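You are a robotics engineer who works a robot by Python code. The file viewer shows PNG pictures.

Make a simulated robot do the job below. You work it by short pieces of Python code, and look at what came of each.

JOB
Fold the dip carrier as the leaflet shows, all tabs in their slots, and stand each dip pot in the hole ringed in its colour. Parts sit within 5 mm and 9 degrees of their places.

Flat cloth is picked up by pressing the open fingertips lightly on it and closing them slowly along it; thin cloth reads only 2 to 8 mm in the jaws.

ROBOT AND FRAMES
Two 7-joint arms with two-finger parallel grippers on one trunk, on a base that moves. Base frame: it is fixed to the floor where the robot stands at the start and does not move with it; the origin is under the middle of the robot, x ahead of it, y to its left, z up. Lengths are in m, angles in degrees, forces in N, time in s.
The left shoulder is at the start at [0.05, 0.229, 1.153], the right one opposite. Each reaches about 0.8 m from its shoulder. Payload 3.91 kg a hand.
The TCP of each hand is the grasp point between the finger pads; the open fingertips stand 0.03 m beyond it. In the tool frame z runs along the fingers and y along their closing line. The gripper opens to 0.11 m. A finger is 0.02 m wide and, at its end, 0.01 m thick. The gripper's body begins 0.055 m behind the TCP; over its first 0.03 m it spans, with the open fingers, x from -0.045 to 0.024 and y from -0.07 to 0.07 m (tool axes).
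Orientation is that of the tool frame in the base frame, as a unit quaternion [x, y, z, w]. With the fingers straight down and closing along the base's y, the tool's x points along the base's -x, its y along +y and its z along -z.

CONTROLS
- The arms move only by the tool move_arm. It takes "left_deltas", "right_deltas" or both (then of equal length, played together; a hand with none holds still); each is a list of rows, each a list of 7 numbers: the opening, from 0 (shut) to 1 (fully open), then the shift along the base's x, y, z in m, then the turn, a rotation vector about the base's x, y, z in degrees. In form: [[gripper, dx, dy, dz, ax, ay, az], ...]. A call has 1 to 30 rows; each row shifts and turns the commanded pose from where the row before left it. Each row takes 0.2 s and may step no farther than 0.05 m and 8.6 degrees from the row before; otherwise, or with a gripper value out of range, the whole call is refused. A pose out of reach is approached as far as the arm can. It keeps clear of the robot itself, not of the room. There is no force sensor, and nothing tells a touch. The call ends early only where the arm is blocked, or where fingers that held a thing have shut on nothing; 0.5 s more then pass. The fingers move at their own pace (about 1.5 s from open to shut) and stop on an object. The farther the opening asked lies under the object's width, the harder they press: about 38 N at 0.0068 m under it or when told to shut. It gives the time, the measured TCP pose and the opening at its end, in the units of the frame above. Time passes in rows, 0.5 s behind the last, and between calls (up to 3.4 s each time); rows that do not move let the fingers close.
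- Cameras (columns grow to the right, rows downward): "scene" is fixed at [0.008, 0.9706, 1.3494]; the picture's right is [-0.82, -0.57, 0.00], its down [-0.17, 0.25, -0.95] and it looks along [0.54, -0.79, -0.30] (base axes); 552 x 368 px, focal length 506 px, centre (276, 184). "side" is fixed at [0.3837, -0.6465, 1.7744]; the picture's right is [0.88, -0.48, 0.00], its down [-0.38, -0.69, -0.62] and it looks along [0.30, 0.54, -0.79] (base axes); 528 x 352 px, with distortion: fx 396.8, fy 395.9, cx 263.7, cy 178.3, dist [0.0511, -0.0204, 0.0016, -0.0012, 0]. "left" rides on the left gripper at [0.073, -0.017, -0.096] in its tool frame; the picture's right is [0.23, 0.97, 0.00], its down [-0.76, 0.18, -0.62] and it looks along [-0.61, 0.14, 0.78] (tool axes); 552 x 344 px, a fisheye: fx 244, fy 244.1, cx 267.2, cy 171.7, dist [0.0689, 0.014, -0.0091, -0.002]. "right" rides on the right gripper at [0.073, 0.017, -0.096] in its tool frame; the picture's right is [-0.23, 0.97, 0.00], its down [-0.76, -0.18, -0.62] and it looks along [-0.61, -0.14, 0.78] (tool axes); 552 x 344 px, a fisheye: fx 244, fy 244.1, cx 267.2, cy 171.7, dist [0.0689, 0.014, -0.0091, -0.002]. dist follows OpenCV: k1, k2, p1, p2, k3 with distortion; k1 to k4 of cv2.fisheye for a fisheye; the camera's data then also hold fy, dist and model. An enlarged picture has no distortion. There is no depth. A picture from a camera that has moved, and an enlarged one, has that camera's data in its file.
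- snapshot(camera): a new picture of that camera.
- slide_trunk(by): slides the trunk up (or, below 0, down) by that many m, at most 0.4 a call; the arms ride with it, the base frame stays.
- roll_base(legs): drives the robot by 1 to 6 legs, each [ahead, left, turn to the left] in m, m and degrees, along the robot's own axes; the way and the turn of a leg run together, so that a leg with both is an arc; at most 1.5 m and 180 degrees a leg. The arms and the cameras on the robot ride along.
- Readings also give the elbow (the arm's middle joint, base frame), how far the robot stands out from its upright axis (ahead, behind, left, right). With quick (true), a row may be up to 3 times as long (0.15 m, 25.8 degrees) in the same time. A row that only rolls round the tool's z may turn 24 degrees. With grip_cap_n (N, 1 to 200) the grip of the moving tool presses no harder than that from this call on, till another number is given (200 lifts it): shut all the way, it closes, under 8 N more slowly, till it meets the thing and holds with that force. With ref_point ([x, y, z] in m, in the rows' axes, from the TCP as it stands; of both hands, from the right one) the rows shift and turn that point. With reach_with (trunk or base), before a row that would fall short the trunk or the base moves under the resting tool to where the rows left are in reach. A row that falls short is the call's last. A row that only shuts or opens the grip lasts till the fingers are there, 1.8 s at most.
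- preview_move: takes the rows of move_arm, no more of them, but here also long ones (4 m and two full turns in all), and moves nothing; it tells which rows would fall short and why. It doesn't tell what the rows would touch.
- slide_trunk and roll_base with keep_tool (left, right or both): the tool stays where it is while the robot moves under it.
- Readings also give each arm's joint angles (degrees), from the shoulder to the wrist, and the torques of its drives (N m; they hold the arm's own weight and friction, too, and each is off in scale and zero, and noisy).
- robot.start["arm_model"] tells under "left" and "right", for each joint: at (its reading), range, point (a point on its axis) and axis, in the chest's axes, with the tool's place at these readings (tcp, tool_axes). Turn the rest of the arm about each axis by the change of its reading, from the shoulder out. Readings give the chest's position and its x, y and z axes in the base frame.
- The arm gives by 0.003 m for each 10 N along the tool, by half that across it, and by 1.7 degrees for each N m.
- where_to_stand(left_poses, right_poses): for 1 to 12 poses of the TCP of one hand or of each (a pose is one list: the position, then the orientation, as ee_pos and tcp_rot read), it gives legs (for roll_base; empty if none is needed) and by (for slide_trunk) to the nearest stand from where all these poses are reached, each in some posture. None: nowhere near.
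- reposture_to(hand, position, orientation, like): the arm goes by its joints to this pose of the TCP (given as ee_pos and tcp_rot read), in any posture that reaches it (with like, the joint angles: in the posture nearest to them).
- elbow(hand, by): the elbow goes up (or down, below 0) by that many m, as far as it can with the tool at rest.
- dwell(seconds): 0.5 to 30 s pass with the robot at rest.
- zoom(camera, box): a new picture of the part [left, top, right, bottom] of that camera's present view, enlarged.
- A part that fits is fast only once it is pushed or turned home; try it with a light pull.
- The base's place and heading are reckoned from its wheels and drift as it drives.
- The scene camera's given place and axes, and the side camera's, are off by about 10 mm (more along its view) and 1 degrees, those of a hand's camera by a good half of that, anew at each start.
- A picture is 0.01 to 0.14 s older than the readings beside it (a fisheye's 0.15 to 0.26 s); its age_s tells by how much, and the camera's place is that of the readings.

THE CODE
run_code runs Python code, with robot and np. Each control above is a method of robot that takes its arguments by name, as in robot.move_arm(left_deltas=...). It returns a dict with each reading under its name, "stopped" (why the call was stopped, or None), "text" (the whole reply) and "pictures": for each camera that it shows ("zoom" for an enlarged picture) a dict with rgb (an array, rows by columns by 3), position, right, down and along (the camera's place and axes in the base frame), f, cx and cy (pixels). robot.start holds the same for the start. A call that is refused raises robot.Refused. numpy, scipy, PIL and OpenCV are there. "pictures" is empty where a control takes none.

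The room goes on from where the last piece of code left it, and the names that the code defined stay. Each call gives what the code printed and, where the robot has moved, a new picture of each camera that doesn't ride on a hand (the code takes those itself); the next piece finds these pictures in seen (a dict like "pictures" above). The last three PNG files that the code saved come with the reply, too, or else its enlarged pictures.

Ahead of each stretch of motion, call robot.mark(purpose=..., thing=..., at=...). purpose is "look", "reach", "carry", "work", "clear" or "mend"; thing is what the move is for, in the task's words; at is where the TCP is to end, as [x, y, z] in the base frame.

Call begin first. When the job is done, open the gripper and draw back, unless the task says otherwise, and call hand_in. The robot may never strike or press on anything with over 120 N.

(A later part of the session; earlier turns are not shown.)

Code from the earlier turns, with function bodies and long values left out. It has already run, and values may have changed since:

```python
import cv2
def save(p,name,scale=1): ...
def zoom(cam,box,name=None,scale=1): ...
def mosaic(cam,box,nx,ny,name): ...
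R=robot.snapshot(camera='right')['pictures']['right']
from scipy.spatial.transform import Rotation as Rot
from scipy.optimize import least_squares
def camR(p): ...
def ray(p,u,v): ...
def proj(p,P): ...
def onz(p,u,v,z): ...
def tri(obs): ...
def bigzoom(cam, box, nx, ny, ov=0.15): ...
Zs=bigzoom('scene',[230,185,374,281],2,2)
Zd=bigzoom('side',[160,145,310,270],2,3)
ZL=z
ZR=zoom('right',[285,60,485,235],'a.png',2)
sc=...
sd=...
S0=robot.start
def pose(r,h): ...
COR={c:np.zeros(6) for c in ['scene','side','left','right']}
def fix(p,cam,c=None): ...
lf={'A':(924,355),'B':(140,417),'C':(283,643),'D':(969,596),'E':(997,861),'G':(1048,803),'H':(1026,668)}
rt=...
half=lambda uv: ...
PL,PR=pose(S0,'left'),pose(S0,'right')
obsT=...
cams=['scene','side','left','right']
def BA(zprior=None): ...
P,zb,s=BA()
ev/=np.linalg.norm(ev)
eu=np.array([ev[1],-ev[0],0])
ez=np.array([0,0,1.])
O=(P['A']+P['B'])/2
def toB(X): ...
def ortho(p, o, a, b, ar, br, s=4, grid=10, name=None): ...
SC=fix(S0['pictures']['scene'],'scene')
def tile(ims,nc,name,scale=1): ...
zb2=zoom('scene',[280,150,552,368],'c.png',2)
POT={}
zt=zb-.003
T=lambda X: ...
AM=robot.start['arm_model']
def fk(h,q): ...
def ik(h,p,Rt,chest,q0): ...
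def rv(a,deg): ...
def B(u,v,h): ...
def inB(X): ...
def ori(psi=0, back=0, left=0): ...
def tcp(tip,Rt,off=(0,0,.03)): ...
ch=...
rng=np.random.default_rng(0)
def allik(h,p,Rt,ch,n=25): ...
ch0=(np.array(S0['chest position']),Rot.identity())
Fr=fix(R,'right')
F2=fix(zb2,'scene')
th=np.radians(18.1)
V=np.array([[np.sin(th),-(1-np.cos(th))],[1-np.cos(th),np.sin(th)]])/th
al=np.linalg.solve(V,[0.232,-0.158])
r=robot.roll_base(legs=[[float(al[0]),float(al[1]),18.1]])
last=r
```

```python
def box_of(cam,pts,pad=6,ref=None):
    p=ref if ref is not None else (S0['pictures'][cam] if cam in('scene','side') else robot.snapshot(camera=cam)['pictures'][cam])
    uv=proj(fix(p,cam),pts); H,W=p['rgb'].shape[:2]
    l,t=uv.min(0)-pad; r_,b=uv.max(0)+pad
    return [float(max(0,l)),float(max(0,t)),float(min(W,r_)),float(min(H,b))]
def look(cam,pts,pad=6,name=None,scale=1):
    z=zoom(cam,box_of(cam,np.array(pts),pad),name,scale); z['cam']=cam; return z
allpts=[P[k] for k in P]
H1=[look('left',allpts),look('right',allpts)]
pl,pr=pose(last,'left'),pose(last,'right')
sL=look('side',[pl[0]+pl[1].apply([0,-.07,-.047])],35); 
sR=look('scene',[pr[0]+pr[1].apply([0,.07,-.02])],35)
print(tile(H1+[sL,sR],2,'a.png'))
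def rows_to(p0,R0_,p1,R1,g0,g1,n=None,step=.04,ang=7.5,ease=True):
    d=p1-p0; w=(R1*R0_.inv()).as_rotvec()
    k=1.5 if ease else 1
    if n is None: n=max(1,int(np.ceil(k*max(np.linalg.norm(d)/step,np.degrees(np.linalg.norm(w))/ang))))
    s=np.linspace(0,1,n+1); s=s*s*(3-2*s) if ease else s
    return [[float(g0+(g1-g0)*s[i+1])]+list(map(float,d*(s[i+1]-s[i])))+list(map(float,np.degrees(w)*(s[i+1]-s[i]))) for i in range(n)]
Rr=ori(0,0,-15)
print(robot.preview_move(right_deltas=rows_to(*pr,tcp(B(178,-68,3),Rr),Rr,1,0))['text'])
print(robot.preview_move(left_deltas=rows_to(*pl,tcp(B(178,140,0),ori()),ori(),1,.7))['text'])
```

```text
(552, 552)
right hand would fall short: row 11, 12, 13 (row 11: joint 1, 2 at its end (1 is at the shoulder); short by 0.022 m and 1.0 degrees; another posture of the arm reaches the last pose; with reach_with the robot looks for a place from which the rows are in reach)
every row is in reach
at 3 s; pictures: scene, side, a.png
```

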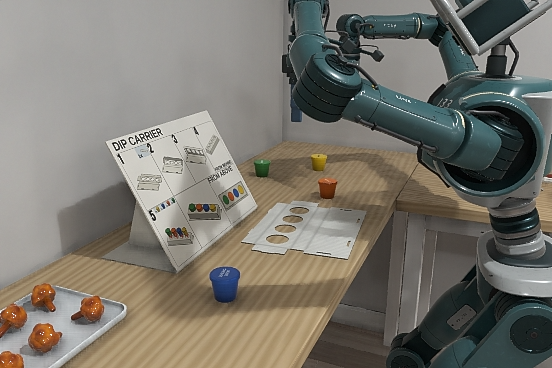

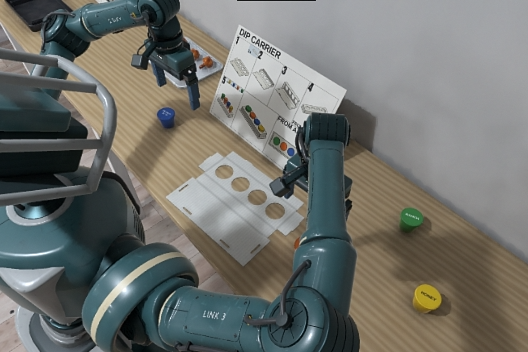

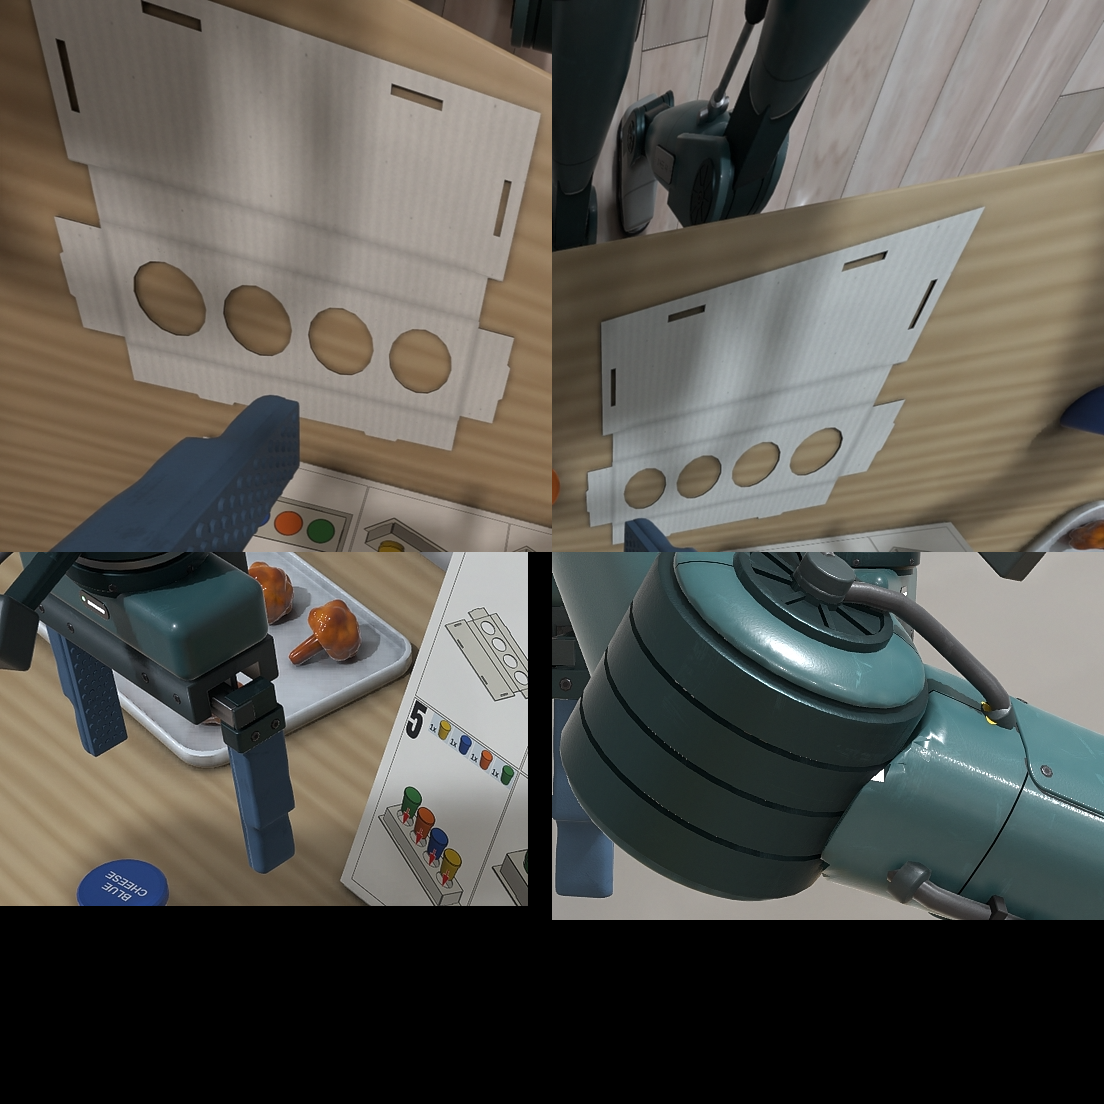

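```python
def chest(r): return np.array(r['chest position']),Rot.from_matrix(np.array(r['chest axes']).T)
ch=chest(last); q0=np.array(last['right_joint angles'])
for hh in (110,150):
  for seed in ([100,40,-105,110,-85,85,-120],[110,40,-115,110,-75,80,-120]):
    q1,e,el=ik('right',tcp(B(178,-90,hh),ori()),ori(),ch,np.array(seed,float)); print(q1.round(0),e,el.round(2))
    for s_ in np.linspace(0,1,7):
        a,b,pts=fk('right',q0+(q1-q0)*s_); print('  ',inB(ch[1].apply(a)+ch[0]).round(0),inB(ch[1].apply(pts[5])+ch[0]).round(0),(ch[1].apply(pts[3])+ch[0]).round(2))
```

```text
[ 102.   32. -100.   97.  -80.   85. -116.] 0.0007483277154886589 [ 0.65 -0.42  1.21]
   [  89. -270.  300.] [  89. -270.  490.] [ 0.5  -0.56  1.34]
   [  78. -366.  279.] [  60. -399.  465.] [ 0.46 -0.63  1.27]
   [  82. -388.  217.] [  58. -460.  391.] [ 0.45 -0.65  1.19]
   [ 113. -333.  159.] [ 101. -434.  320.] [ 0.5  -0.63  1.12]
   [ 147. -233.  134.] [ 159. -335.  293.] [ 0.57 -0.58  1.09]
   [ 163. -137.  132.] [ 187. -205.  308.] [ 0.63 -0.5   1.13]
   [178. -90. 140.] [178. -90. 330.] [ 0.65 -0.42  1.21]
[ 110.   30. -111.   97.  -74.   78. -118.] 0.0007037499267747686 [ 0.64 -0.41  1.24]
   [  89. -270.  300.] [  89. -270.  490.] [ 0.5  -0.56  1.34]
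   [  79. -365.  278.] [  59. -403.  463.] [ 0.45 -0.63  1.27]
   [  85. -380.  214.] [  59. -462.  383.] [ 0.45 -0.65  1.18]
   [ 119. -313.  160.] [ 107. -426.  312.] [ 0.5  -0.63  1.11]
   [ 150. -205.  139.] [ 164. -318.  291.] [ 0.57 -0.57  1.1 ]
   [ 160. -115.  135.] [ 187. -188.  308.] [ 0.63 -0.49  1.15]
   [178. -90. 140.] [178. -90. 330.] [ 0.64 -0.41  1.24]
[ 106.   32.  -98.   95.  -76.   89. -117.] 0.0009630016986993955 [ 0.65 -0.42  1.23]
   [  89. -270.  300.] [  89. -270.  490.] [ 0.5  -0.56  1.34]
   [  77. -365.  285.] [  58. -400.  471.] [ 0.45 -0.63  1.27]
   [  80. -387.  228.] [  56. -462.  401.] [ 0.45 -0.65  1.19]
   [ 113. -333.  177.] [ 100. -438.  336.] [ 0.5  -0.63  1.12]
   [ 148. -234.  160.] [ 160. -340.  317.] [ 0.57 -0.57  1.1 ]
   [ 165. -139.  165.] [ 189. -209.  340.] [ 0.63 -0.5   1.14]
   [178. -90. 180.] [178. -90. 370.] [ 0.65 -0.42  1.23]
[ 114.   30. -109.   95.  -70.   82. -119.] 0.0009230626654180805 [ 0.64 -0.41  1.26]
   [  89. -270.  300.] [  89. -270.  490.] [ 0.5  -0.56  1.34]
   [  77. -364.  283.] [  57. -404.  468.] [ 0.45 -0.63  1.27]
   [  84. -379.  226.] [  57. -464.  394.] [ 0.45 -0.65  1.18]
   [ 119. -315.  178.] [ 106. -430.  329.] [ 0.5  -0.63  1.12]
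   [ 151. -208.  165.] [ 165. -324.  315.] [ 0.58 -0.57  1.11]
   [ 162. -118.  168.] [ 189. -193.  341.] [ 0.63 -0.49  1.16]
   [178. -90. 180.] [178. -90. 370.] [ 0.64 -0.41  1.26]
at 3 s; pictures: none, as the robot has not moved
```

```python
fl=lambda a:[float(x) for x in a]
def brief(r):
    print('t',r['time'],'stopped',r['stopped'])
    for h in('left','right'):
        p,Rm=pose(r,h); tip=p+Rm.apply([0,0,.03])
        s_=f"{h} tip {inB(tip).round(1)} w {r[h+'_grip_width']}"
        if h in CMD:
            c=CMD[h]; s_+=f" err {(inB(tip)-inB(c[0]+c[1].apply([0,0,.03]))).round(1)} rot {np.degrees(np.array([eu,ev,ez])@(Rm*c[1].inv()).as_rotvec()).round(2)}"
        print(s_,'\n   q',r[h+'_joint angles'],'tq',r[h+'_joint torques'])
CMD={'left':[pl[0],pl[1],1.0]}
robot.mark(purpose='reach',thing='dip carrier, top panel',at=fl(tcp(B(178,-68,3),ori())))
pt=tcp(B(178,-90,110),ori())
r=robot.reposture_to(hand='right',position=fl(pt),orientation=fl(ori().as_quat()),like=[100,32,-98,97,-82,87,-116]); last=r
CMD['right']=[pt,ori(),1.0]
brief(r); print(r['chest position'])
```

```text
t 8.3 stopped None
left tip [106.7 149.9 311.8] w 0.1099 err [0.  0.  0.2] rot [0. 0. 0.] 
   q [112.2, 32.2, -74.0, 97.2, -65.9, 113.8, -107.1] tq [11.27, 0.68, 4.97, -0.53, -0.09, -0.13, 0.04]
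right tip [179.3 -91.  110.7] w 0.11 err [ 1.3 -1.   0.7] rot [-0.23  0.04  0.08] 
   q [99.1, 32.1, -95.7, 96.5, -82.4, 88.6, -115.8] tq [13.45, -1.14, 5.49, -0.2, -0.03, 0.02, 0.01]
[0.231, -0.1596, 1.1504]
at 8 s; pictures: scene, side
```

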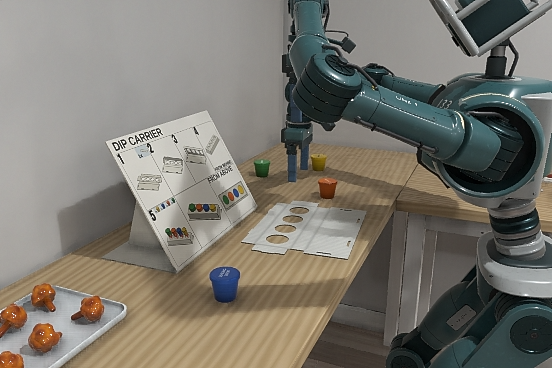

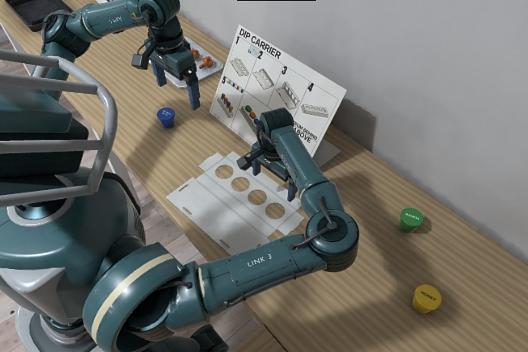

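```python
r2=last
H2=[look('right',[B(60,-180,3),B(260,-180,3),B(260,10,3),B(60,10,3)],0)]
pr2=pose(last,'right'); sR2=look('scene',[pr2[0]],30)
CMD['right']=[pr2[0],pr2[1],1.0]
def line(a,b,n=None,step=.04,ang=7.5,ease=True):
    # a,b = [pos,Rot,grip]; poses after a up to b
    d=b[0]-a[0]; w=(b[1]*a[1].inv()).as_rotvec(); k=1.5 if ease else 1
    if n is None: n=max(1,int(np.ceil(k*max(np.linalg.norm(d)/step,np.degrees(np.linalg.norm(w))/ang))))
    out=[]
    for i in range(1,n+1):
        s=i/n; s=s*s*(3-2*s) if ease else s
        out.append([a[0]+d*s,Rot.from_rotvec(w*s)*a[1],b[2]])
    return out
def torows(h,ps):
    c=CMD[h]; rows=[]
    for p in ps:
        rows.append([float(np.clip(p[2],0,1))]+fl(p[0]-c[0])+fl(np.degrees((p[1]*c[1].inv()).as_rotvec()))); c=p
    return rows
def play(left=None,right=None,preview=False,quiet=False,**kw):
    global last
    d={h:list(p) for h,p in(('left',left),('right',right)) if p}
    n=max(len(p) for p in d.values())
    for h in d: d[h]+=[d[h][-1]]*(n-len(d[h]))
    if preview:
        k=-(-n//30)
        print(robot.preview_move(**{h+'_deltas':torows(h,d[h][::-1][::k][::-1]) for h in d})['text']); return
    for i in range(0,n,30):
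        r=robot.move_arm(**{h+'_deltas':torows(h,d[h][i:i+30]) for h in d},**kw); last=r
        for h in d: CMD[h]=list(d[h][i:i+30][-1])
        if r['stopped']: print(r['text']); break
    if not quiet: brief(r)
    return r
def at(u,v,h,Rt,w): return [tcp(B(u,v,h),Rt),Rt,w/110]
robot.mark(purpose='reach',thing='dip carrier, left end flap',at=fl(tcp(B(178,143,0),ori())))
Lp=line(CMD['left'],at(178,143,30,ori(),80)); Rp=line(CMD['right'],at(178,-68,25,ori(),0),n=len(Lp))
r=play(Lp,Rp); print(r['pictures'].keys())
r3=last
H3=[look('left',[B(100,195,3),B(260,195,3),B(260,50,3),B(100,50,3)],0),look('right',[B(120,-150,3),B(260,-150,3),B(260,10,3),B(120,10,3)],0)]
sL3=look('scene',[pose(last,'left')[0]],34)
tile(H3+[sR2,sL3],2,'a.png')
```

```text
t 10.9 stopped None
left tip [177.9 142.6  28.9] w 0.0799 err [-0.1 -0.4 -1.1] rot [0.   0.   0.32] 
   q [91.6, 31.7, -100.7, 96.4, -89.7, 80.1, -115.4] tq [13.37, 0.36, 5.74, 0.63, -0.16, -0.19, -0.02]
right tip [176.2 -66.8  24.5] w 0.0001 err [-1.8  1.2 -0.5] rot [ 0.19 -0.26  0.08] 
   q [90.5, 28.1, -100.1, 95.1, -90.7, 79.9, -112.7] tq [13.26, -0.87, 5.58, 0.05, -0.02, -0.1, -0.02]
dict_keys([])
at 11 s; pictures: scene, side, a.png
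```

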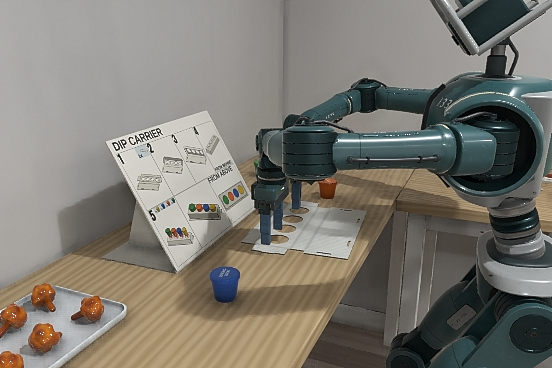

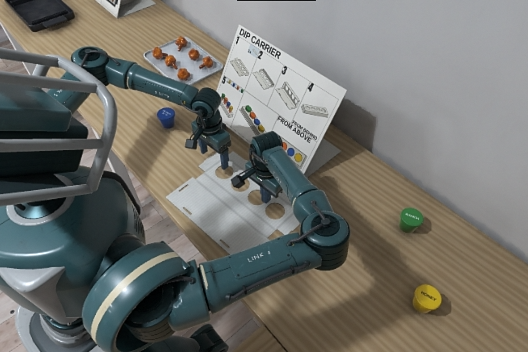

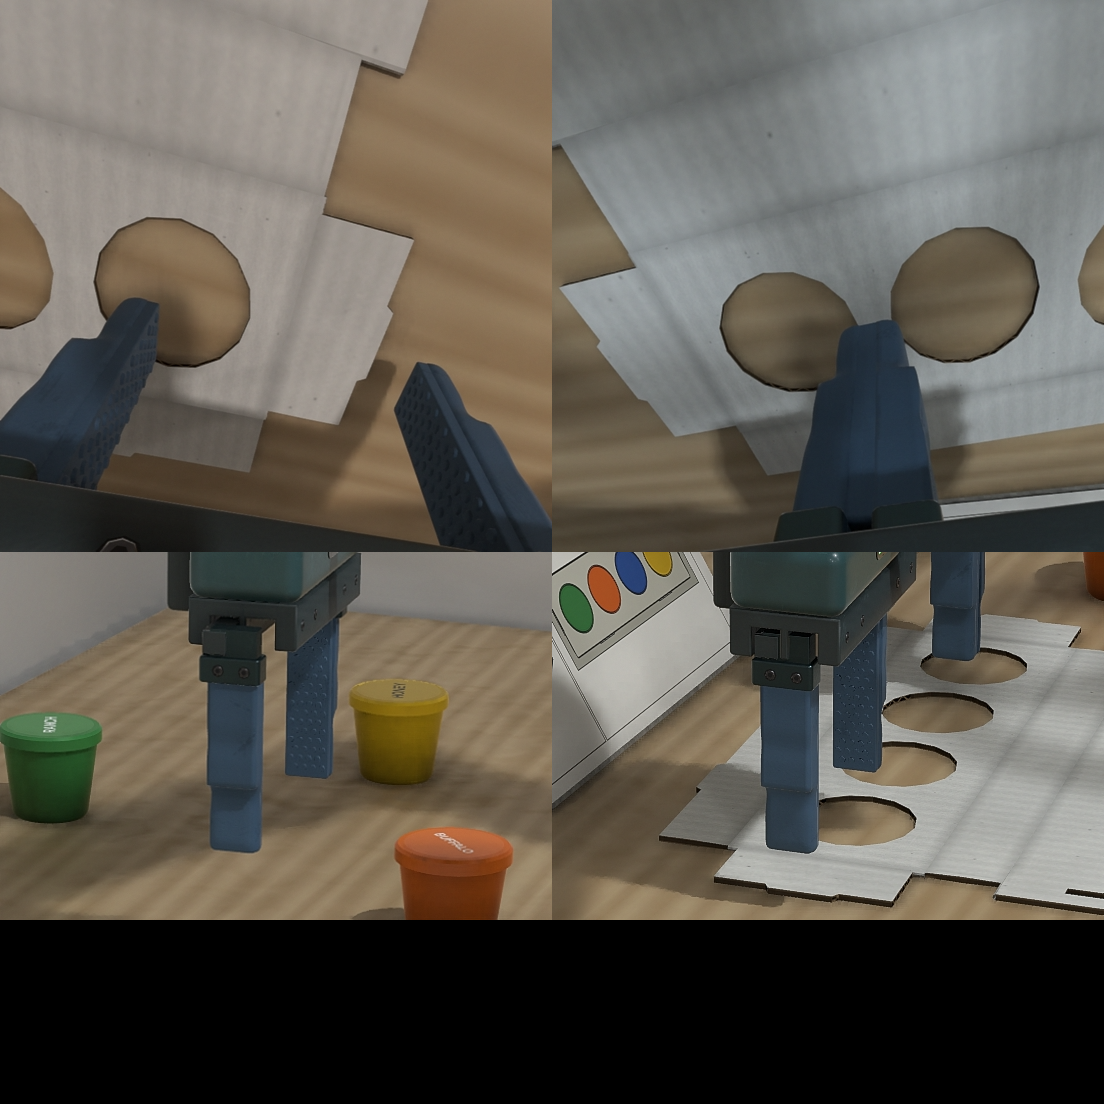

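```python
TH=3.0
U1,U2,U3,V1=100.6,134.1,222.6,144.6
def loop(pts,closed=True):
    pts=[np.array(p,float) for p in pts]; return [(pts[i],pts[(i+1)%len(pts)]) for i in range(len(pts)-(0 if closed else 1))]
def rect(u0,u1,v0,v1): return loop([(u0,v0),(u0,v1),(u1,v1),(u1,v0)])  # hole: clockwise
mir=lambda segs:[(b*[1,-1],a*[1,-1]) for a,b in segs]
HV=[102.4,34.1,-34.1,-102.4]; HU=178.35
# material lies to the left of each segment (u,v plane, counter-clockwise)
SEG={'base':loop([(U1,144.1),(U1,156.1),(0,156.1),(0,-156.1),(U1,-156.1),(U1,-144.1)],False)+rect(9.5,14.3,58.2,92.1)+rect(9.5,14.3,-92.1,-58.2)+rect(39.2,73.1,141.9,146.6)+rect(39.2,73.1,-146.6,-141.9),
 'back':loop([(U2,144.1),(U1,144.1)],False)+loop([(U1,-144.1),(U2,-144.1)],False),
 'top':sum([loop([(HU+27.3*np.cos(-k*np.pi/8),v+27.3*np.sin(-k*np.pi/8)) for k in range(16)]) for v in HV],[]),
 'front':loop([(U3,-144),(254.5,-144),(254.5,-91.3),(257.9,-89),(257.9,-61),(254.5,-58.8),(254.5,58.8),(257.9,61),(257.9,89),(254.5,91.3),(254.5,144),(U3,144)],False),
 'L':loop([(217.3,V1),(217.3,176.2),(194.7,176.2),(192.4,179.5),(164.3,179.5),(162,176.2),(139.4,176.2),(139.4,V1)],False)}
SEG['R']=mir(SEG['L'])
MP=dict(A=(0,156.1),B=(0,-156.1),C=(U1,-156.1),D=(U1,156.1),E=(254.5,144),F=(254.5,-144),G=(217.3,176.2),H=(139.4,176.2),I=(217.3,-176.2),J=(139.4,-176.2))
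def samples(segs,sp=6,margin=1.5):
    pts=[];nr=[]
    for a,b in segs:
        Ln=np.linalg.norm(b-a)
        if Ln<4.4: continue
        d=(b-a)/Ln; n=max(1,int((Ln-2*margin)/sp))
        for i in range(n): pts.append(a+d*(margin+(Ln-2*margin)*(i+.5)/n)); nr.append([d[1],-d[0]])
    return np.array(pts),np.array(nr)
from scipy.ndimage import map_coordinates,gaussian_filter1d
def findedges(p,X,Xt,Xn,rad,thr=12):
    # X points, Xt points a bit along the edge, Xn a bit outward; returns mask, found pixel, normal
    uv=proj(p,X); t=proj(p,Xt)-uv; t/=np.linalg.norm(t,axis=1)[:,None]; n=np.c_[t[:,1],-t[:,0]]
    n*=np.sign(((proj(p,Xn)-uv)*n).sum(1))[:,None]
    im=p['rgb'].astype(float); g=im.min(2); H,W=g.shape
    ok=(uv[:,0]>rad+4)&(uv[:,0]<W-rad-4)&(uv[:,1]>rad+4)&(uv[:,1]<H-rad-4)&((X-p['position'])@p['along']>0)
    s=np.arange(-rad-3,rad+3.01,.25); prof=0
    for k in(-1.5,0,1.5):
        q=uv[:,None]+n[:,None]*s[None,:,None]+t[:,None]*k; prof=prof+map_coordinates(g,[q[...,1],q[...,0]],order=1,mode='nearest')/3
    d=-gaussian_filter1d(prof,2.5,axis=1,order=1)*4; d[:,:12]=0; d[:,-12:]=0
    j=d.argmax(1); pk=d.max(1); f=uv+n*s[j][:,None]
    ins=f-n*2.5; col=np.stack([map_coordinates(im[...,c],[ins[:,1],ins[:,0]],order=1,mode='nearest') for c in range(3)],1)
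    ok&=(pk>thr)&(col.min(1)>.75*col.max(1))&(col.min(1)>55)&(j>12)&(j<len(s)-13)
    return ok,f,n
FS,FN=samples(sum(SEG.values(),[]))
pl3,pr3=pose(r3,'left'),pose(r3,'right')
views=[('scene',Zs,0,sc),('side',Zd,0,sd),('left',ZL,1,{k:half(v) for k,v in lf.items()}),('right',ZR,1,{k:half(v) for k,v in rt.items()}),
 ('left',H1[0],0,dict(A=(541,114),D=(503,279),E=(451,450),F=(134,379),J=(56,217))),('right',H1[1],0,dict(A=(433,208),B=(49,321),F=(61,543),E=(276,502))),('right',H2[0],0,{}),
 ('left',H3[0],0,dict(H=(413,240),G=(337,425),E=(249,472))),('right',H3[1],0,dict(J=(7,288),I=(123,436),F=(215,475)))]
obsT2=[o+(1,) for o in obsT]+[o+(0,) for o in [('left',H3[0],pl3,'tip',1,-1,.04,(158,303)),('left',H3[0],pl3,'tip',1,1,.04,(417,363)),('left',H3[0],pl3,'tip',-1,1,.04,(394,410)),
 ('scene',sR2,pr2,'scr',-1,1,.055,(217,119)),('scene',sR2,pr2,'scr',1,1,.055,(244,120)),('scene',sR2,pr2,'tip',-1,-1,.055,(285.5,223)),('scene',sR2,pr2,'tip',1,-1,.055,(329,226)),
 ('scene',sL3,pl3,'scr',-1,1,.04,(219,125)),('scene',sL3,pl3,'scr',1,1,.04,(244,126)),('scene',sL3,pl3,'tip',-1,-1,.04,(282,216)),('scene',sL3,pl3,'tip',1,-1,.04,(325,220)),
 ('side',sL,pl,'scr',1,-1,.055,(255,184)),('side',sL,pl,'scr',-1,-1,.055,(276,173))]]
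def bl(x,uv):
    c,s_=np.cos(x[3]),np.sin(x[3]); uv=np.atleast_2d(uv)*x[4]/1000
    return np.c_[x[0]+c*uv[:,0]-s_*uv[:,1],x[1]+s_*uv[:,0]+c*uv[:,1],x[2]+x[5]*(uv[:,0]-.15)+x[6]*uv[:,1]]
def camv(x,i):
    c,p,pre,_=views[i]; k=cams.index(c); q=fix(p,c,x[6*k:6*k+6]+(x[40+6*i:46+6*i] if k>1 else 0))
    if pre:
        Rz=Rot.from_rotvec([0,0,x[33]]); q['position']=Rz.apply(q['position'])+[x[31],x[32],0]
        for a in('right','down','along'): q[a]=Rz.apply(q[a])
    return q
def res2(x,E):
    r=[]; g=x[34:40]; Rz=Rot.from_rotvec([0,0,x[33]])
    for i,(c,p,pre,pts) in enumerate(views):
        q=camv(x,i)
        if E is None:
            for k,uv in pts.items(): r+=list((proj(q,bl(x[24:31],MP[k]))[0]-uv)/1.)
        else:
            ok,f,n=E[i]; e=((proj(q,bl(x[24:31],FS[ok]))-f[ok])*n[ok]).sum(1); r+=list(np.sign(e)*np.sqrt(np.log1p((e/.8)**2))*.5)
        r+=list(x[40+6*i:43+6*i]/.0004)+list(x[43+6*i:46+6*i]/np.radians(.08))
    for c,p,(t,R_),kind,sx,sy,ho,uv,pre in obsT2:
        q=[sx*g[0],sy*(ho+g[1]),g[2]] if kind=='tip' else [sx*g[3],sy*(ho+g[4]),g[5]]
        X=t+R_.apply(q); k=cams.index(c)
        if pre and k<2: X=Rz.apply(X)+[x[31],x[32],0]
        r+=list((proj(fix(p,c,x[6*k:6*k+6]),X)[0]-uv)/2.)
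    for k,c in enumerate(cams):
        s_=1.3 if k<2 else .6
        r+=list(x[6*k:6*k+3]/(np.array([.007,.007,.012])*s_))+list(x[6*k+3:6*k+6]/(np.radians(.7)*s_))
    r+=[(g[0]-.01)/.001,g[1]/.0005,(g[2]-.03)/.0005,x[31]/.01,x[32]/.01,x[33]/.02,x[29]/.002,x[30]/.002]
    return np.array(r)
x=np.r_[np.concatenate([COR[c] for c in cams]),O,np.radians(18),1,0,0,0,0,0,.0095,0,.03,.0055,.017,-.0476,np.zeros(6*len(views))]
s=least_squares(res2,x,args=(None,),x_scale=.001); x=s.x; print(s.cost,x[24:40].round(4))
for rad in(5,2.5):
    T_=np.c_[-FN[:,1],FN[:,0]]
    E=[findedges(camv(x,i),bl(x[24:31],FS),bl(x[24:31],FS+T_*.5),bl(x[24:31],FS+FN*.5),rad) for i in range(len(views))]
    s=least_squares(res2,x,args=(E,),x_scale=.001,max_nfev=15); x=s.x
    print([int(e[0].sum()) for e in E],s.cost,x[24:40].round(4))
print(np.sqrt(np.diag(np.linalg.inv(s.jac.T@s.jac)))[24:34].round(5))
for k,c in enumerate(cams): print(c,(x[6*k:6*k+3]*1000).round(1),np.degrees(x[6*k+3:6*k+6]).round(2))
print((x[40:].reshape(-1,6)*[1000,1000,1000,57,57,57]).round(2))
for i in range(len(views)):
    ok,f,n=E[i]; e=((proj(camv(x,i),bl(x[24:31],FS[ok]))-f[ok])*n[ok]).sum(1); print(i,e.mean().round(2),e.std().round(2))
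xBA=x.copy()
```

```text
51.326712862219566 [ 5.147e-01 -9.180e-02  8.611e-01  3.128e-01  9.972e-01  1.000e-03
 -1.300e-03  2.000e-04  9.000e-04 -1.100e-03  9.700e-03  1.000e-03
  2.990e-02  5.500e-03  1.580e-02 -4.770e-02]
[294, 294, 242, 234, 261, 285, 98, 58, 74] 73.45944849687916 [ 5.146e-01 -9.200e-02  8.613e-01  3.139e-01  9.983e-01  1.000e-04
 -1.200e-03  3.000e-04  8.000e-04 -4.000e-04  9.600e-03  8.000e-04
  2.990e-02  5.500e-03  1.600e-02 -4.760e-02]
[294, 294, 242, 233, 261, 286, 97, 57, 74] 73.04197918445854 [ 5.146e-01 -9.200e-02  8.613e-01  3.138e-01  9.984e-01  1.000e-04
 -1.200e-03  3.000e-04  9.000e-04 -5.000e-04  9.600e-03  8.000e-04
  2.990e-02  5.500e-03  1.600e-02 -4.760e-02]
[0.00032 0.00028 0.00067 0.00106 0.00081 0.00109 0.00103 0.00049 0.00094
 0.00132]
scene [-4.2 -1.2  6.2] [-0.15  0.75  0.59]
side [ 6.9 -4.3 -6.3] [ 0.08 -0.3   0.12]
left [-1.3  3.1  6.5] [-0.28 -0.31  0.31]
right [ 3.3 -5.   8.2] [-0.01  0.03  0.26]
[[-0.   -0.    0.   -0.    0.   -0.  ]
 [ 0.   -0.    0.   -0.    0.    0.  ]
 [-0.09 -0.19  0.13 -0.07  0.01 -0.01]
 [ 0.1  -0.02  0.13  0.01 -0.01 -0.02]
 [ 0.13  0.22 -0.03  0.05 -0.06  0.07]
 [-0.03 -0.1  -0.23 -0.05 -0.   -0.01]
 [ 0.   -0.1   0.52  0.02  0.02 -0.07]
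 [ 0.7   0.38 -0.4   0.04 -0.05 -0.03]
 [-0.7   1.42 -0.04  0.14  0.08  0.04]]
0 0.01 0.34
1 0.07 0.37
2 0.02 0.21
3 -0.04 0.2
4 0.1 0.28
5 0.03 0.19
6 -0.03 0.85
7 0.36 0.56
8 0.15 0.63
at 11 s; pictures: none, as the robot has not moved
```

```python
for k,c in enumerate(cams): COR[c]=xBA[6*k:6*k+6].copy()
O=xBA[24:27].copy(); yaw=xBA[27]; eu=np.array([np.cos(yaw),np.sin(yaw),0]); ev=np.array([-eu[1],eu[0],0]); Ot=O-ez*.003
CMD['right'][0]=CMD['right'][0]+(pt-pr2[0])
robot.mark(purpose='reach',thing='dip carrier, left end flap',at=fl(tcp(B(178,143,0),ori())))
r=play(line(CMD['left'],at(178.3,143,0,ori(),80),n=6),line(CMD['right'],at(178.3,-68,-3,ori(),0),n=6))
def tipof(h): p,Rm=pose(last,h); return p+Rm.apply([0,0,.03])
a=look('left',[B(135,195,3),B(222,195,3),B(222,130,3),B(135,130,3)],0); b=look('scene',[B(178,165,10)],25); c=look('right',[B(140,-110,3),B(220,-30,3),B(140,-30,3),B(220,-110,3)],0); d=look('right',[B(178,150,10)],35)
tile([a,c,b,d],2,'a.png')
```

```text
t 12.3 stopped None
left tip [176.7 143.8   2.3] w 0.0799 err [-1.6  0.8  2.3] rot [-0.13 -0.1  -0.15] 
   q [89.0, 31.2, -102.0, 95.5, -92.2, 77.6, -115.9] tq [11.98, 0.49, 5.21, 0.17, -0.24, -0.2, -0.1]
right tip [178.9 -66.3   4.1] w 0.0001 err [0.6 1.7 7.1] rot [ 0.17 -0.38 -0.04] 
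   q [88.5, 27.8, -100.9, 93.9, -92.3, 78.2, -113.2] tq [7.97, -0.89, 1.6, -0.69, -0.44, -0.4, -0.09]
at 12 s; pictures: scene, side, a.png
```

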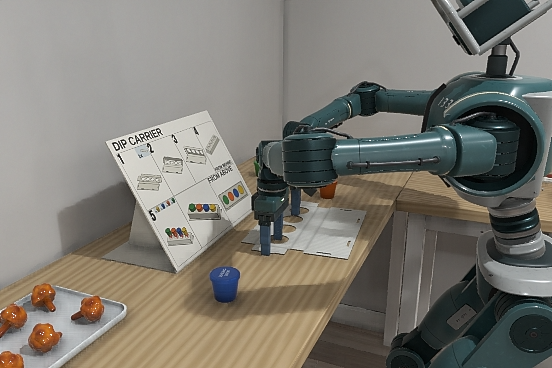

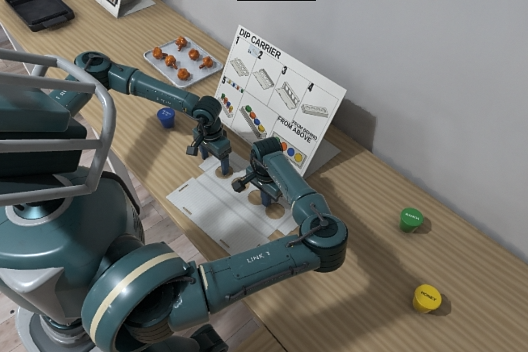

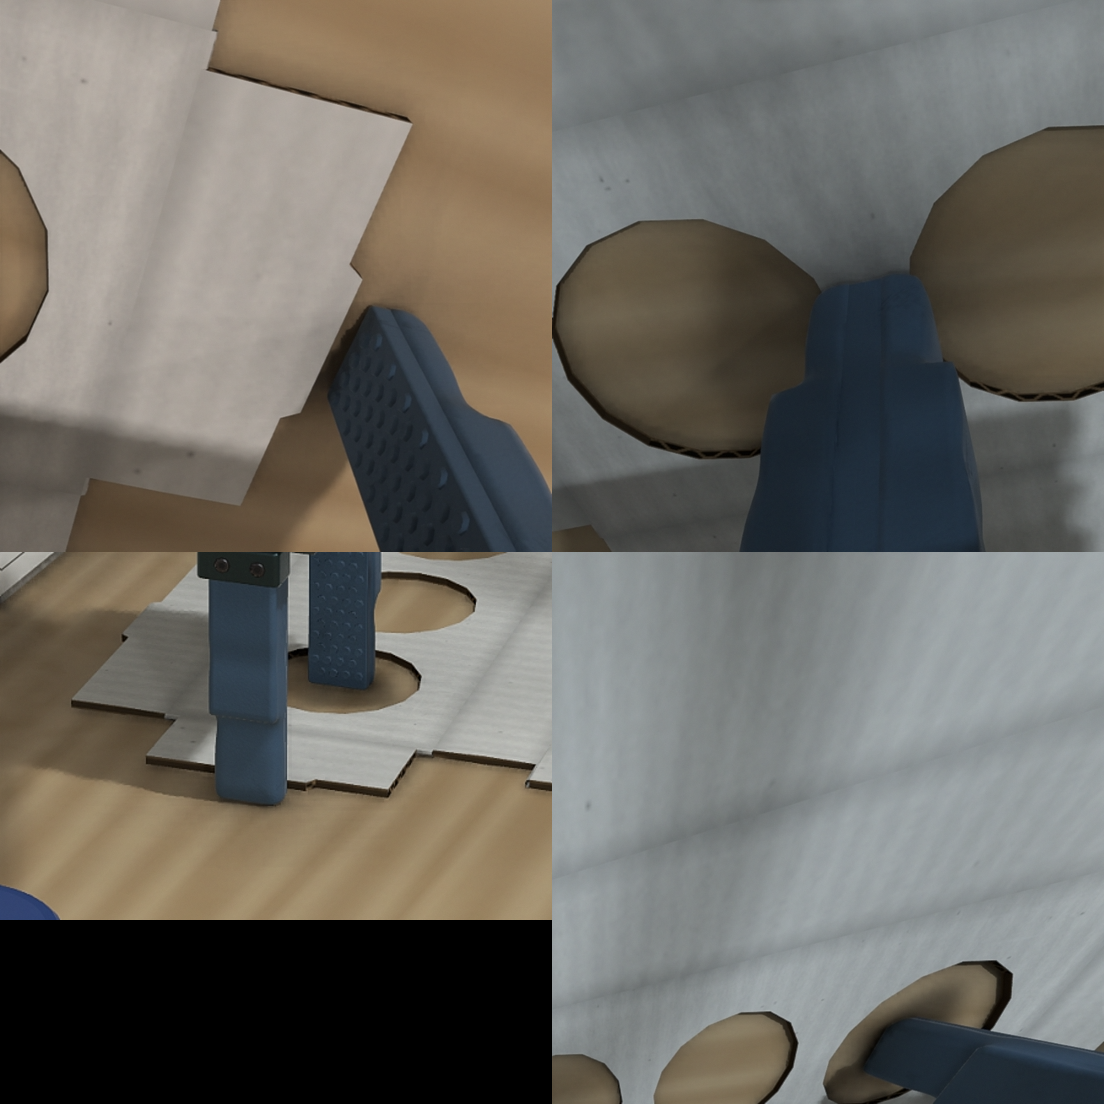

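```python
robot.mark(purpose='work',thing='dip carrier, left end flap',at=fl(tcp(B(178,105,15),ori())))
def arc(L_,th): t=np.radians(th); return L_*np.cos(t)+1.5*np.sin(t),1.5+L_*np.sin(t)-1.5*np.cos(t)
padL=lambda v,h:at(178.3,v-40,h,ori(),80)
Lp=[padL(181,.3),padL(179,.3),padL(177,.3),padL(176,.5)]
for th in(3,7,12,17,22,28,34,40):
    d,h=arc(35,th); Lp.append(padL(V1+d-3.5,h))
r=play(Lp,line(CMD['right'],at(178.3,-68,-5.5,ori(),0),n=2))
def viewL():
    a=look('left',[B(135,195,3),B(222,195,3),B(222,130,3),B(135,130,3),B(222,150,35)],0); b=look('scene',[B(178,165,10)],28); c=look('side',[B(178,165,10)],28); d=look('right',[B(140,150,0),B(220,150,35),B(140,180,35)],8)
    tile([a,d,b,c],2,'a.png'); return a,d,b,c
Vw=viewL()
```

```text
t 15.8 stopped None
left tip [176.7 129.5  23.1] w 0.0799 err [-1.6  0.6  0.3] rot [-0.13 -0.1  -0.15] 
   q [90.8, 29.6, -100.4, 95.4, -90.3, 79.9, -114.7] tq [13.02, 1.05, 6.07, 0.31, -0.15, -0.06, 0.02]
right tip [178.9 -66.3   4.1] w 0.0001 err [0.6 1.7 9.6] rot [ 0.17 -0.38 -0.04] 
   q [88.5, 27.7, -100.9, 93.9, -92.3, 78.3, -113.2] tq [7.12, -0.43, 0.81, -0.49, -0.57, -0.67, -0.03]
Traceback (most recent call last):
  File "code22", line 12, in <module>
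    Vw=viewL()
  File "code22", line 10, in viewL
    a=look('left',[B(135,195,3),B(222,195,3),B(222,130,3),B(135,130,3),B(222,150,35)],0); b=look('scene',[B(178,165,10)],28); c=look('side',[B(178,165,10)],28); d=look('right',[B(140,150,0),B(220,150,35),B(140,180,35)],8)
                                                                                                                                                                   ~~~~^^^^^^^^^^^^^^^^^^^^^^^^^^^^^^^^^^^^^^^^^^^^^^^^^^^^^^
  File "code16", line 8, in look
    z=zoom(cam,box_of(cam,np.array(pts),pad),name,scale); z['cam']=cam; return z
  File "code2", line 3, in zoom
    z=robot.zoom(camera=cam,box=box)['pictures']['zoom']
      ~~~~~~~~~~^^^^^^^^^^^^^^^^^^^^
Refused: 553.1456181905846 is not a number from 0 to 552
at 16 s; pictures: scene, side, 095_zoom.png, 096_zoom.png, 097_zoom.png
```

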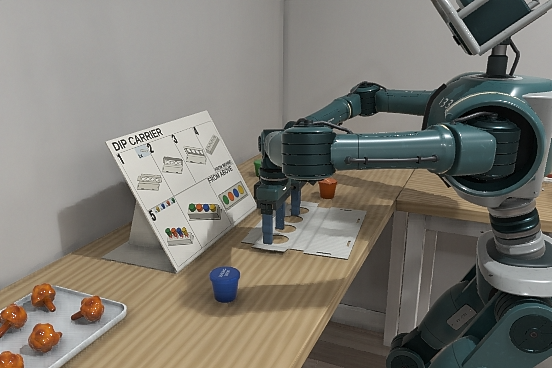

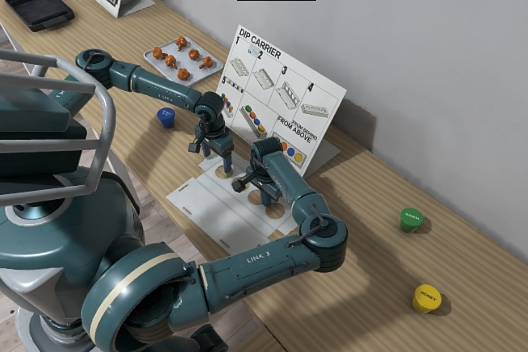

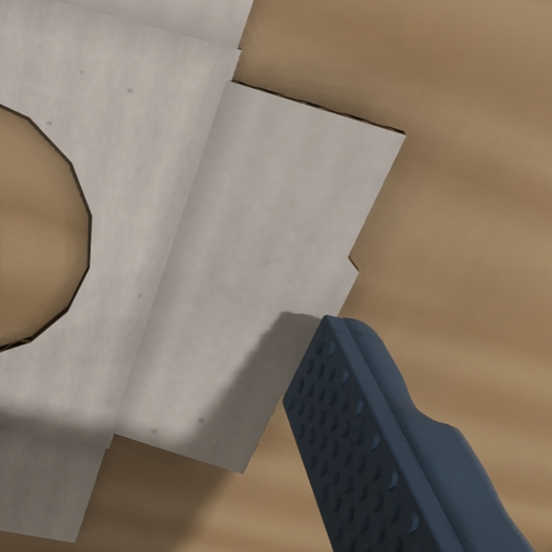

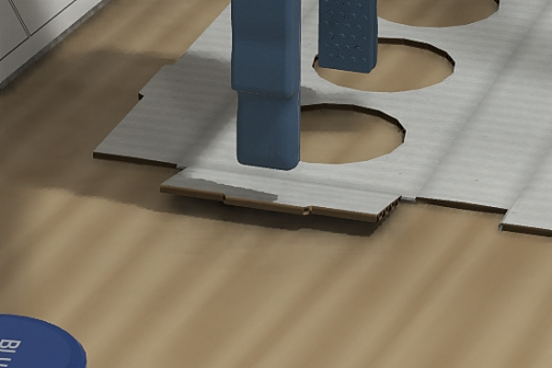

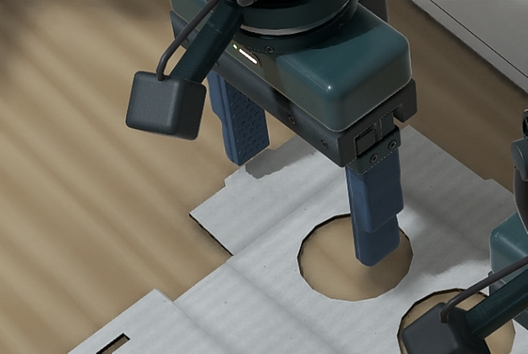

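```python
KEYS=['du','dv','yaw','a1','a2','a3','aL','aR','dz','pitch','roll']
ST=dict.fromkeys(KEYS,0.)
def frames(st):
    def hinge(p,ax,a):
        Rm=rv(ax,a).as_matrix(); p=np.array(p,float); M=np.eye(4); M[:3,:3]=Rm; M[:3,3]=p-Rm@p; return M
    Tb=hinge([0,0,0],[0,0,1],st['yaw'])@hinge([0,0,0],[0,-1,0],st['pitch'])@hinge([0,0,0],[1,0,0],st['roll']); Tb[:3,3]+=[st['du'],st['dv'],st['dz']]
    T1=Tb@hinge([U1,0,HZ],[0,-1,0],st['a1']); T2=T1@hinge([U2,0,HZ],[0,-1,0],st['a2'])
    return dict(base=Tb,back=T1,top=T2,front=T2@hinge([U3,0,HZ],[0,-1,0],st['a3']),L=T2@hinge([0,V1,HZ],[1,0,0],st['aL']),R=T2@hinge([0,-V1,HZ],[-1,0,0],st['aR']))
HZ=1.5
def toW(Q): return Ot+(np.atleast_2d(Q)@np.array([eu,ev,ez]))/1000
def pan(Fm,k,uv,h): uv=np.atleast_2d(uv); return (np.c_[uv,np.full(len(uv),h),np.ones(len(uv))]@Fm[k].T)[:,:3]
SMP={k:samples(SEG[k],3 if k in 'LR' else 5) for k in SEG}
from matplotlib.path import Path as MPath
```

```text
Traceback (most recent call last):
  File "code23", line 14, in <module>
    from matplotlib.path import Path as MPath
ModuleNotFoundError: No module named 'matplotlib'
at 16 s; pictures: none, as the robot has not moved
```

```python
MASK={}
for k in SEG:
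    m=np.zeros((2*270,2*380),np.uint8); px=lambda pts:np.round(np.array([[(p[1]+190)*2,(p[0]+5)*2] for p in pts])).astype(np.int32)
    if k=='base': cv2.fillPoly(m,[px([(0,156),(U1,156),(U1,-156),(0,-156)])],1); [cv2.fillPoly(m,[px([s_[0] for s_ in SEG[k][5+4*i:9+4*i]])],0) for i in range(4)]
    elif k=='back': cv2.fillPoly(m,[px([(U1,144),(U2,144),(U2,-144),(U1,-144)])],1)
    elif k=='top': cv2.fillPoly(m,[px([(U2,V1),(U3,V1),(U3,-V1),(U2,-V1)])],1); [cv2.fillPoly(m,[px([s_[0] for s_ in SEG[k][16*i:16*i+16]])],0) for i in range(4)]
    elif k=='R': cv2.fillPoly(m,[px([s_[1] for s_ in SEG[k]]+[SEG[k][-1][0]])],1)
    else: cv2.fillPoly(m,[px([s_[0] for s_ in SEG[k]]+[SEG[k][-1][1]])],1)
    MASK[k]=m
def visible(Fm,k,Q,cam,hands=None):
    ok=np.ones(len(Q),bool)
    for j in SEG:
        if j==k: continue
        Mi=np.linalg.inv(Fm[j]); q=Q@Mi[:3,:3].T+Mi[:3,3]; c=Mi[:3,:3]@cam+Mi[:3,3]
        for h in(0,3):
            t=(h-q[:,2])/(c[2]-q[:,2]+1e-9); I=q+(c-q)*t[:,None]; a=((I[:,0]+5)*2).round().astype(int); b=((I[:,1]+190)*2).round().astype(int)
            m=(t*np.linalg.norm(c-q,axis=1)>.5)&(t<1)&(a>=0)&(a<540)&(b>=0)&(b<760)
            ok[m]&=MASK[j][a[m],b[m]]==0
    if hands:
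        for (t,Rm),w in hands:
            q=Rm.inv().apply(toW(Q)-t); c=Rm.inv().apply(toW(cam)[0]-t); d=c-q
            for lo,hi in [((-.012,w/2-.002,-.055),(.012,w/2+.016,.032)),((-.012,-w/2-.016,-.055),(.012,-w/2+.002,.032)),((-.045,-.07,-.25),(.026,.07,-.053))]:
                t1=(np.array(lo)-q)/d;t2=(np.array(hi)-q)/d; tn=np.minimum(t1,t2).max(1);tf=np.maximum(t1,t2).min(1)
                ok&=~((tn<tf)&(tf>0)&(tn<1))
    return ok
def face(Fm,k,cam): return 3. if (np.linalg.inv(Fm[k])@np.r_[cam,1])[2]>1.5 else 0.
def look(cam,pts,pad=6,name=None,scale=1):
    b=box_of(cam,np.array(pts),pad)
    if b[2]-b[0]<10 or b[3]-b[1]<10: return None
    z=zoom(cam,b,name,scale); z['cam']=cam; z['hands']=[(pose(last,h),last[h+'_grip_width']) for h in('left','right')]; z['x']=np.zeros(6); return z
def cv_(z,x=None): return fix(z,z['cam'],COR[z['cam']]+(z['x'] if x is None else x))
def fit(V,keys,rads=(10,5,2.5),panels=None,pr=True):
    V=[z for z in V if z is not None]; nk=len(keys); cs=sorted({z['cam'] for z in V})
    x=np.r_[[ST[k] for k in keys],np.concatenate([[z for z in V if z['cam']==c][0]['x']*1000 for c in cs])]; x0=x.copy()
    mk=lambda x:frames({**ST,**dict(zip(keys,x))}); cx=lambda x,z:x[nk+6*cs.index(z['cam']):][:6]/1000
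    for rad in rads:
        Fm=mk(x); E=[]
        for z in V:
            p=cv_(z,cx(x,z)); cam=inB(p['position'])
            for k in (panels or SEG):
                S_,N_=SMP[k]; h=face(Fm,k,cam); Q=pan(Fm,k,S_,h)
                ok,f,n=findedges(p,toW(Q),toW(pan(Fm,k,S_+np.c_[-N_[:,1],N_[:,0]]*.5,h)),toW(pan(Fm,k,S_+N_*.5,h)),rad,6)
                ok&=visible(Fm,k,Q,cam,z['hands'])
                if ok.any(): E.append((z,k,h,S_[ok],f[ok],n[ok]))
        sc_=max(.7,rad/4)
        def res(x):
            Fm=mk(x); r=[]; pc={id(z):cv_(z,cx(x,z)) for z in V}
            for z,k,h,S_,f,n in E:
                e=((proj(pc[id(z)],toW(pan(Fm,k,S_,h)))-f)*n).sum(1); r.append(np.sign(e)*np.sqrt(np.log1p((e/sc_)**2))*.6)
            for i,c in enumerate(cs): r.append(x[nk+6*i:nk+6*i+6]/(np.array([1.2]*3+[4]*3) if c in('left','right') else np.array([.1]*3+[.1]*3)))
            r.append((x[:nk]-x0[:nk])/30)
            return np.concatenate(r)
        s=least_squares(res,x,diff_step=None,max_nfev=25); x=s.x
    sd_=np.sqrt(np.diag(np.linalg.inv(s.jac.T@s.jac)))
    ST.update(zip(keys,map(float,x)))
    for z in V: z['x']=cx(x,z)
    if pr:
        print(' '.join(f'{k}={x[i]:.2f}±{sd_[i]:.2f}' for i,k in enumerate(keys)),'n',len(s.fun),'cost',round(s.cost,1))
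        for i,c in enumerate(('left','right')):
            for z in [z for z in V if z['cam']==c][:1]:
                a=cv_(z,np.zeros(6)); b=cv_(z); t,Rm=z['hands'][i][0]; tp=t+Rm.apply([0,0,.03]); SEEN[c]=inB(b['position']+camR(b).T@camR(a)@(tp-a['position']))
                print('  ',c,'tip seen',SEEN[c].round(1),'cmd',inB(CMD[c][0]+CMD[c][1].apply([0,0,.03])).round(1))
SEEN={}
def overlay(V,name='b.png',nc=2,st=None):
    Fm=frames(st or ST); ims=[]
    for z in V:
        if z is None: continue
        p=cv_(z); cam=inB(p['position']); im=z['rgb'].copy()
        for k in SEG:
            S_,_=samples(SEG[k],1.5,0); Q=pan(Fm,k,S_,face(Fm,k,cam)); ok=visible(Fm,k,Q,cam,z['hands'])&((toW(Q)-p['position'])@p['along']>0)
            for u,v in proj(p,toW(Q))[ok]:
                if abs(u)<3000 and abs(v)<3000: cv2.circle(im,(int(round(u)),int(round(v))),1,(255,0,0),-1)
        ims.append(im)
    tile(ims,nc,name)
def viewL():
    V=[look('left',[B(125,195,3),B(240,195,3),B(240,90,3),B(125,90,3),B(222,150,35)],0),look('scene',[B(170,150,10)],30),look('side',[B(170,150,10)],28)]
    return V
Vw=viewL(); ST['aL']=18
fit(Vw,['du','dv','yaw','aL'],(14,8,4,2.5)); overlay(Vw)
```

```text
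du=-0.43±0.18 dv=-0.14±0.23 yaw=0.00±0.06 aL=10.85±0.22 n 259 cost 9.8
   left tip seen [176.3 128.3  21.3] cmd [178.3 128.9  22.8]
at 16 s; pictures: b.png
```

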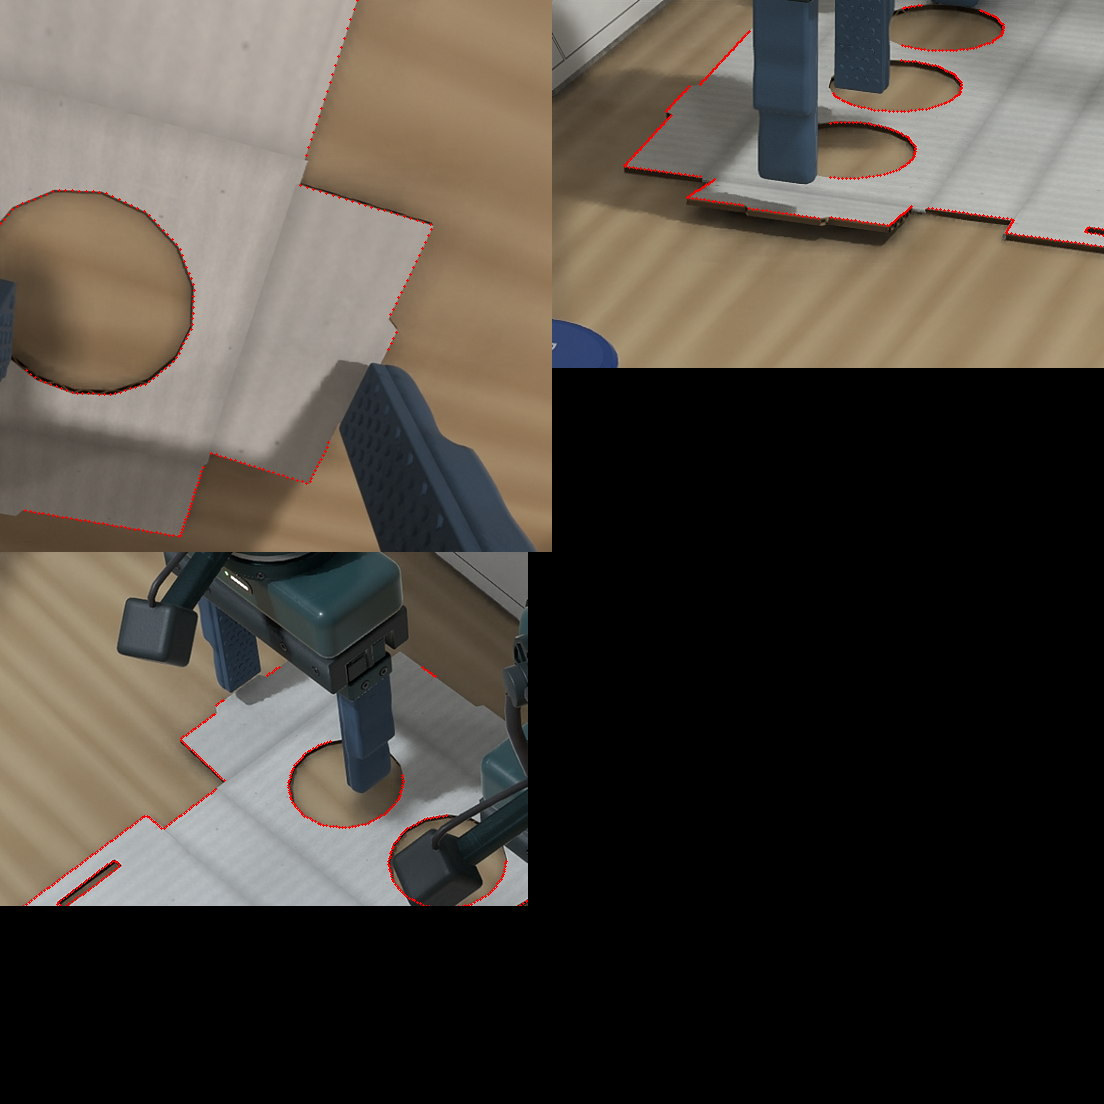

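```python
robot.mark(purpose='work',thing='dip carrier, left end flap',at=fl(padL(142,24)[0]))
padL=lambda v,h:at(179.5,v-40,h,ori(),80)
Lp=[padL(177,21),padL(183,15),padL(184,7),padL(183.5,1.5),padL(181,1),padL(178.5,1),padL(176.5,1.3)]
for th in(15,20,26,33,40,47,54,61,68,75):
    d,h=arc(35,th); Lp.append(padL(V1+d-2.5*min(1,(80-th)/40),min(h-6-(th-11)*.05,24.5)))
Lp+=[padL(151,24.5),padL(147,24.5),padL(144,24.5),padL(142,24.5)]
r=play(Lp)
Vw=viewL(); ST['aL']=99
fit(Vw,['du','dv','yaw','aL'],(14,8,4,2.5)); overlay(Vw)
```

```text
t 20.3 stopped None
left tip [178.6 102.7  25.3] w 0.0805 err [-0.9  0.7  0.8] rot [-0.02 -0.11 -0.15] 
   q [90.3, 25.1, -99.5, 92.7, -90.3, 80.7, -112.8] tq [12.96, -0.87, 6.68, 0.96, 0.2, -0.53, 0.08]
right tip [178.9 -66.2   4.1] w 0.0001 err [0.6 1.8 9.6] rot [ 0.17 -0.38 -0.04] 
   q [88.5, 27.7, -100.9, 93.9, -92.3, 78.3, -113.2] tq [7.2, -0.7, 0.79, -0.64, -0.61, -0.74, -0.05]
du=-0.43±0.18 dv=-0.30±0.22 yaw=0.04±0.06 aL=93.58±0.23 n 232 cost 12.3
   left tip seen [180.2 103.4  25.1] cmd [179.5 102.   24.5]
at 20 s; pictures: scene, side, b.png
```

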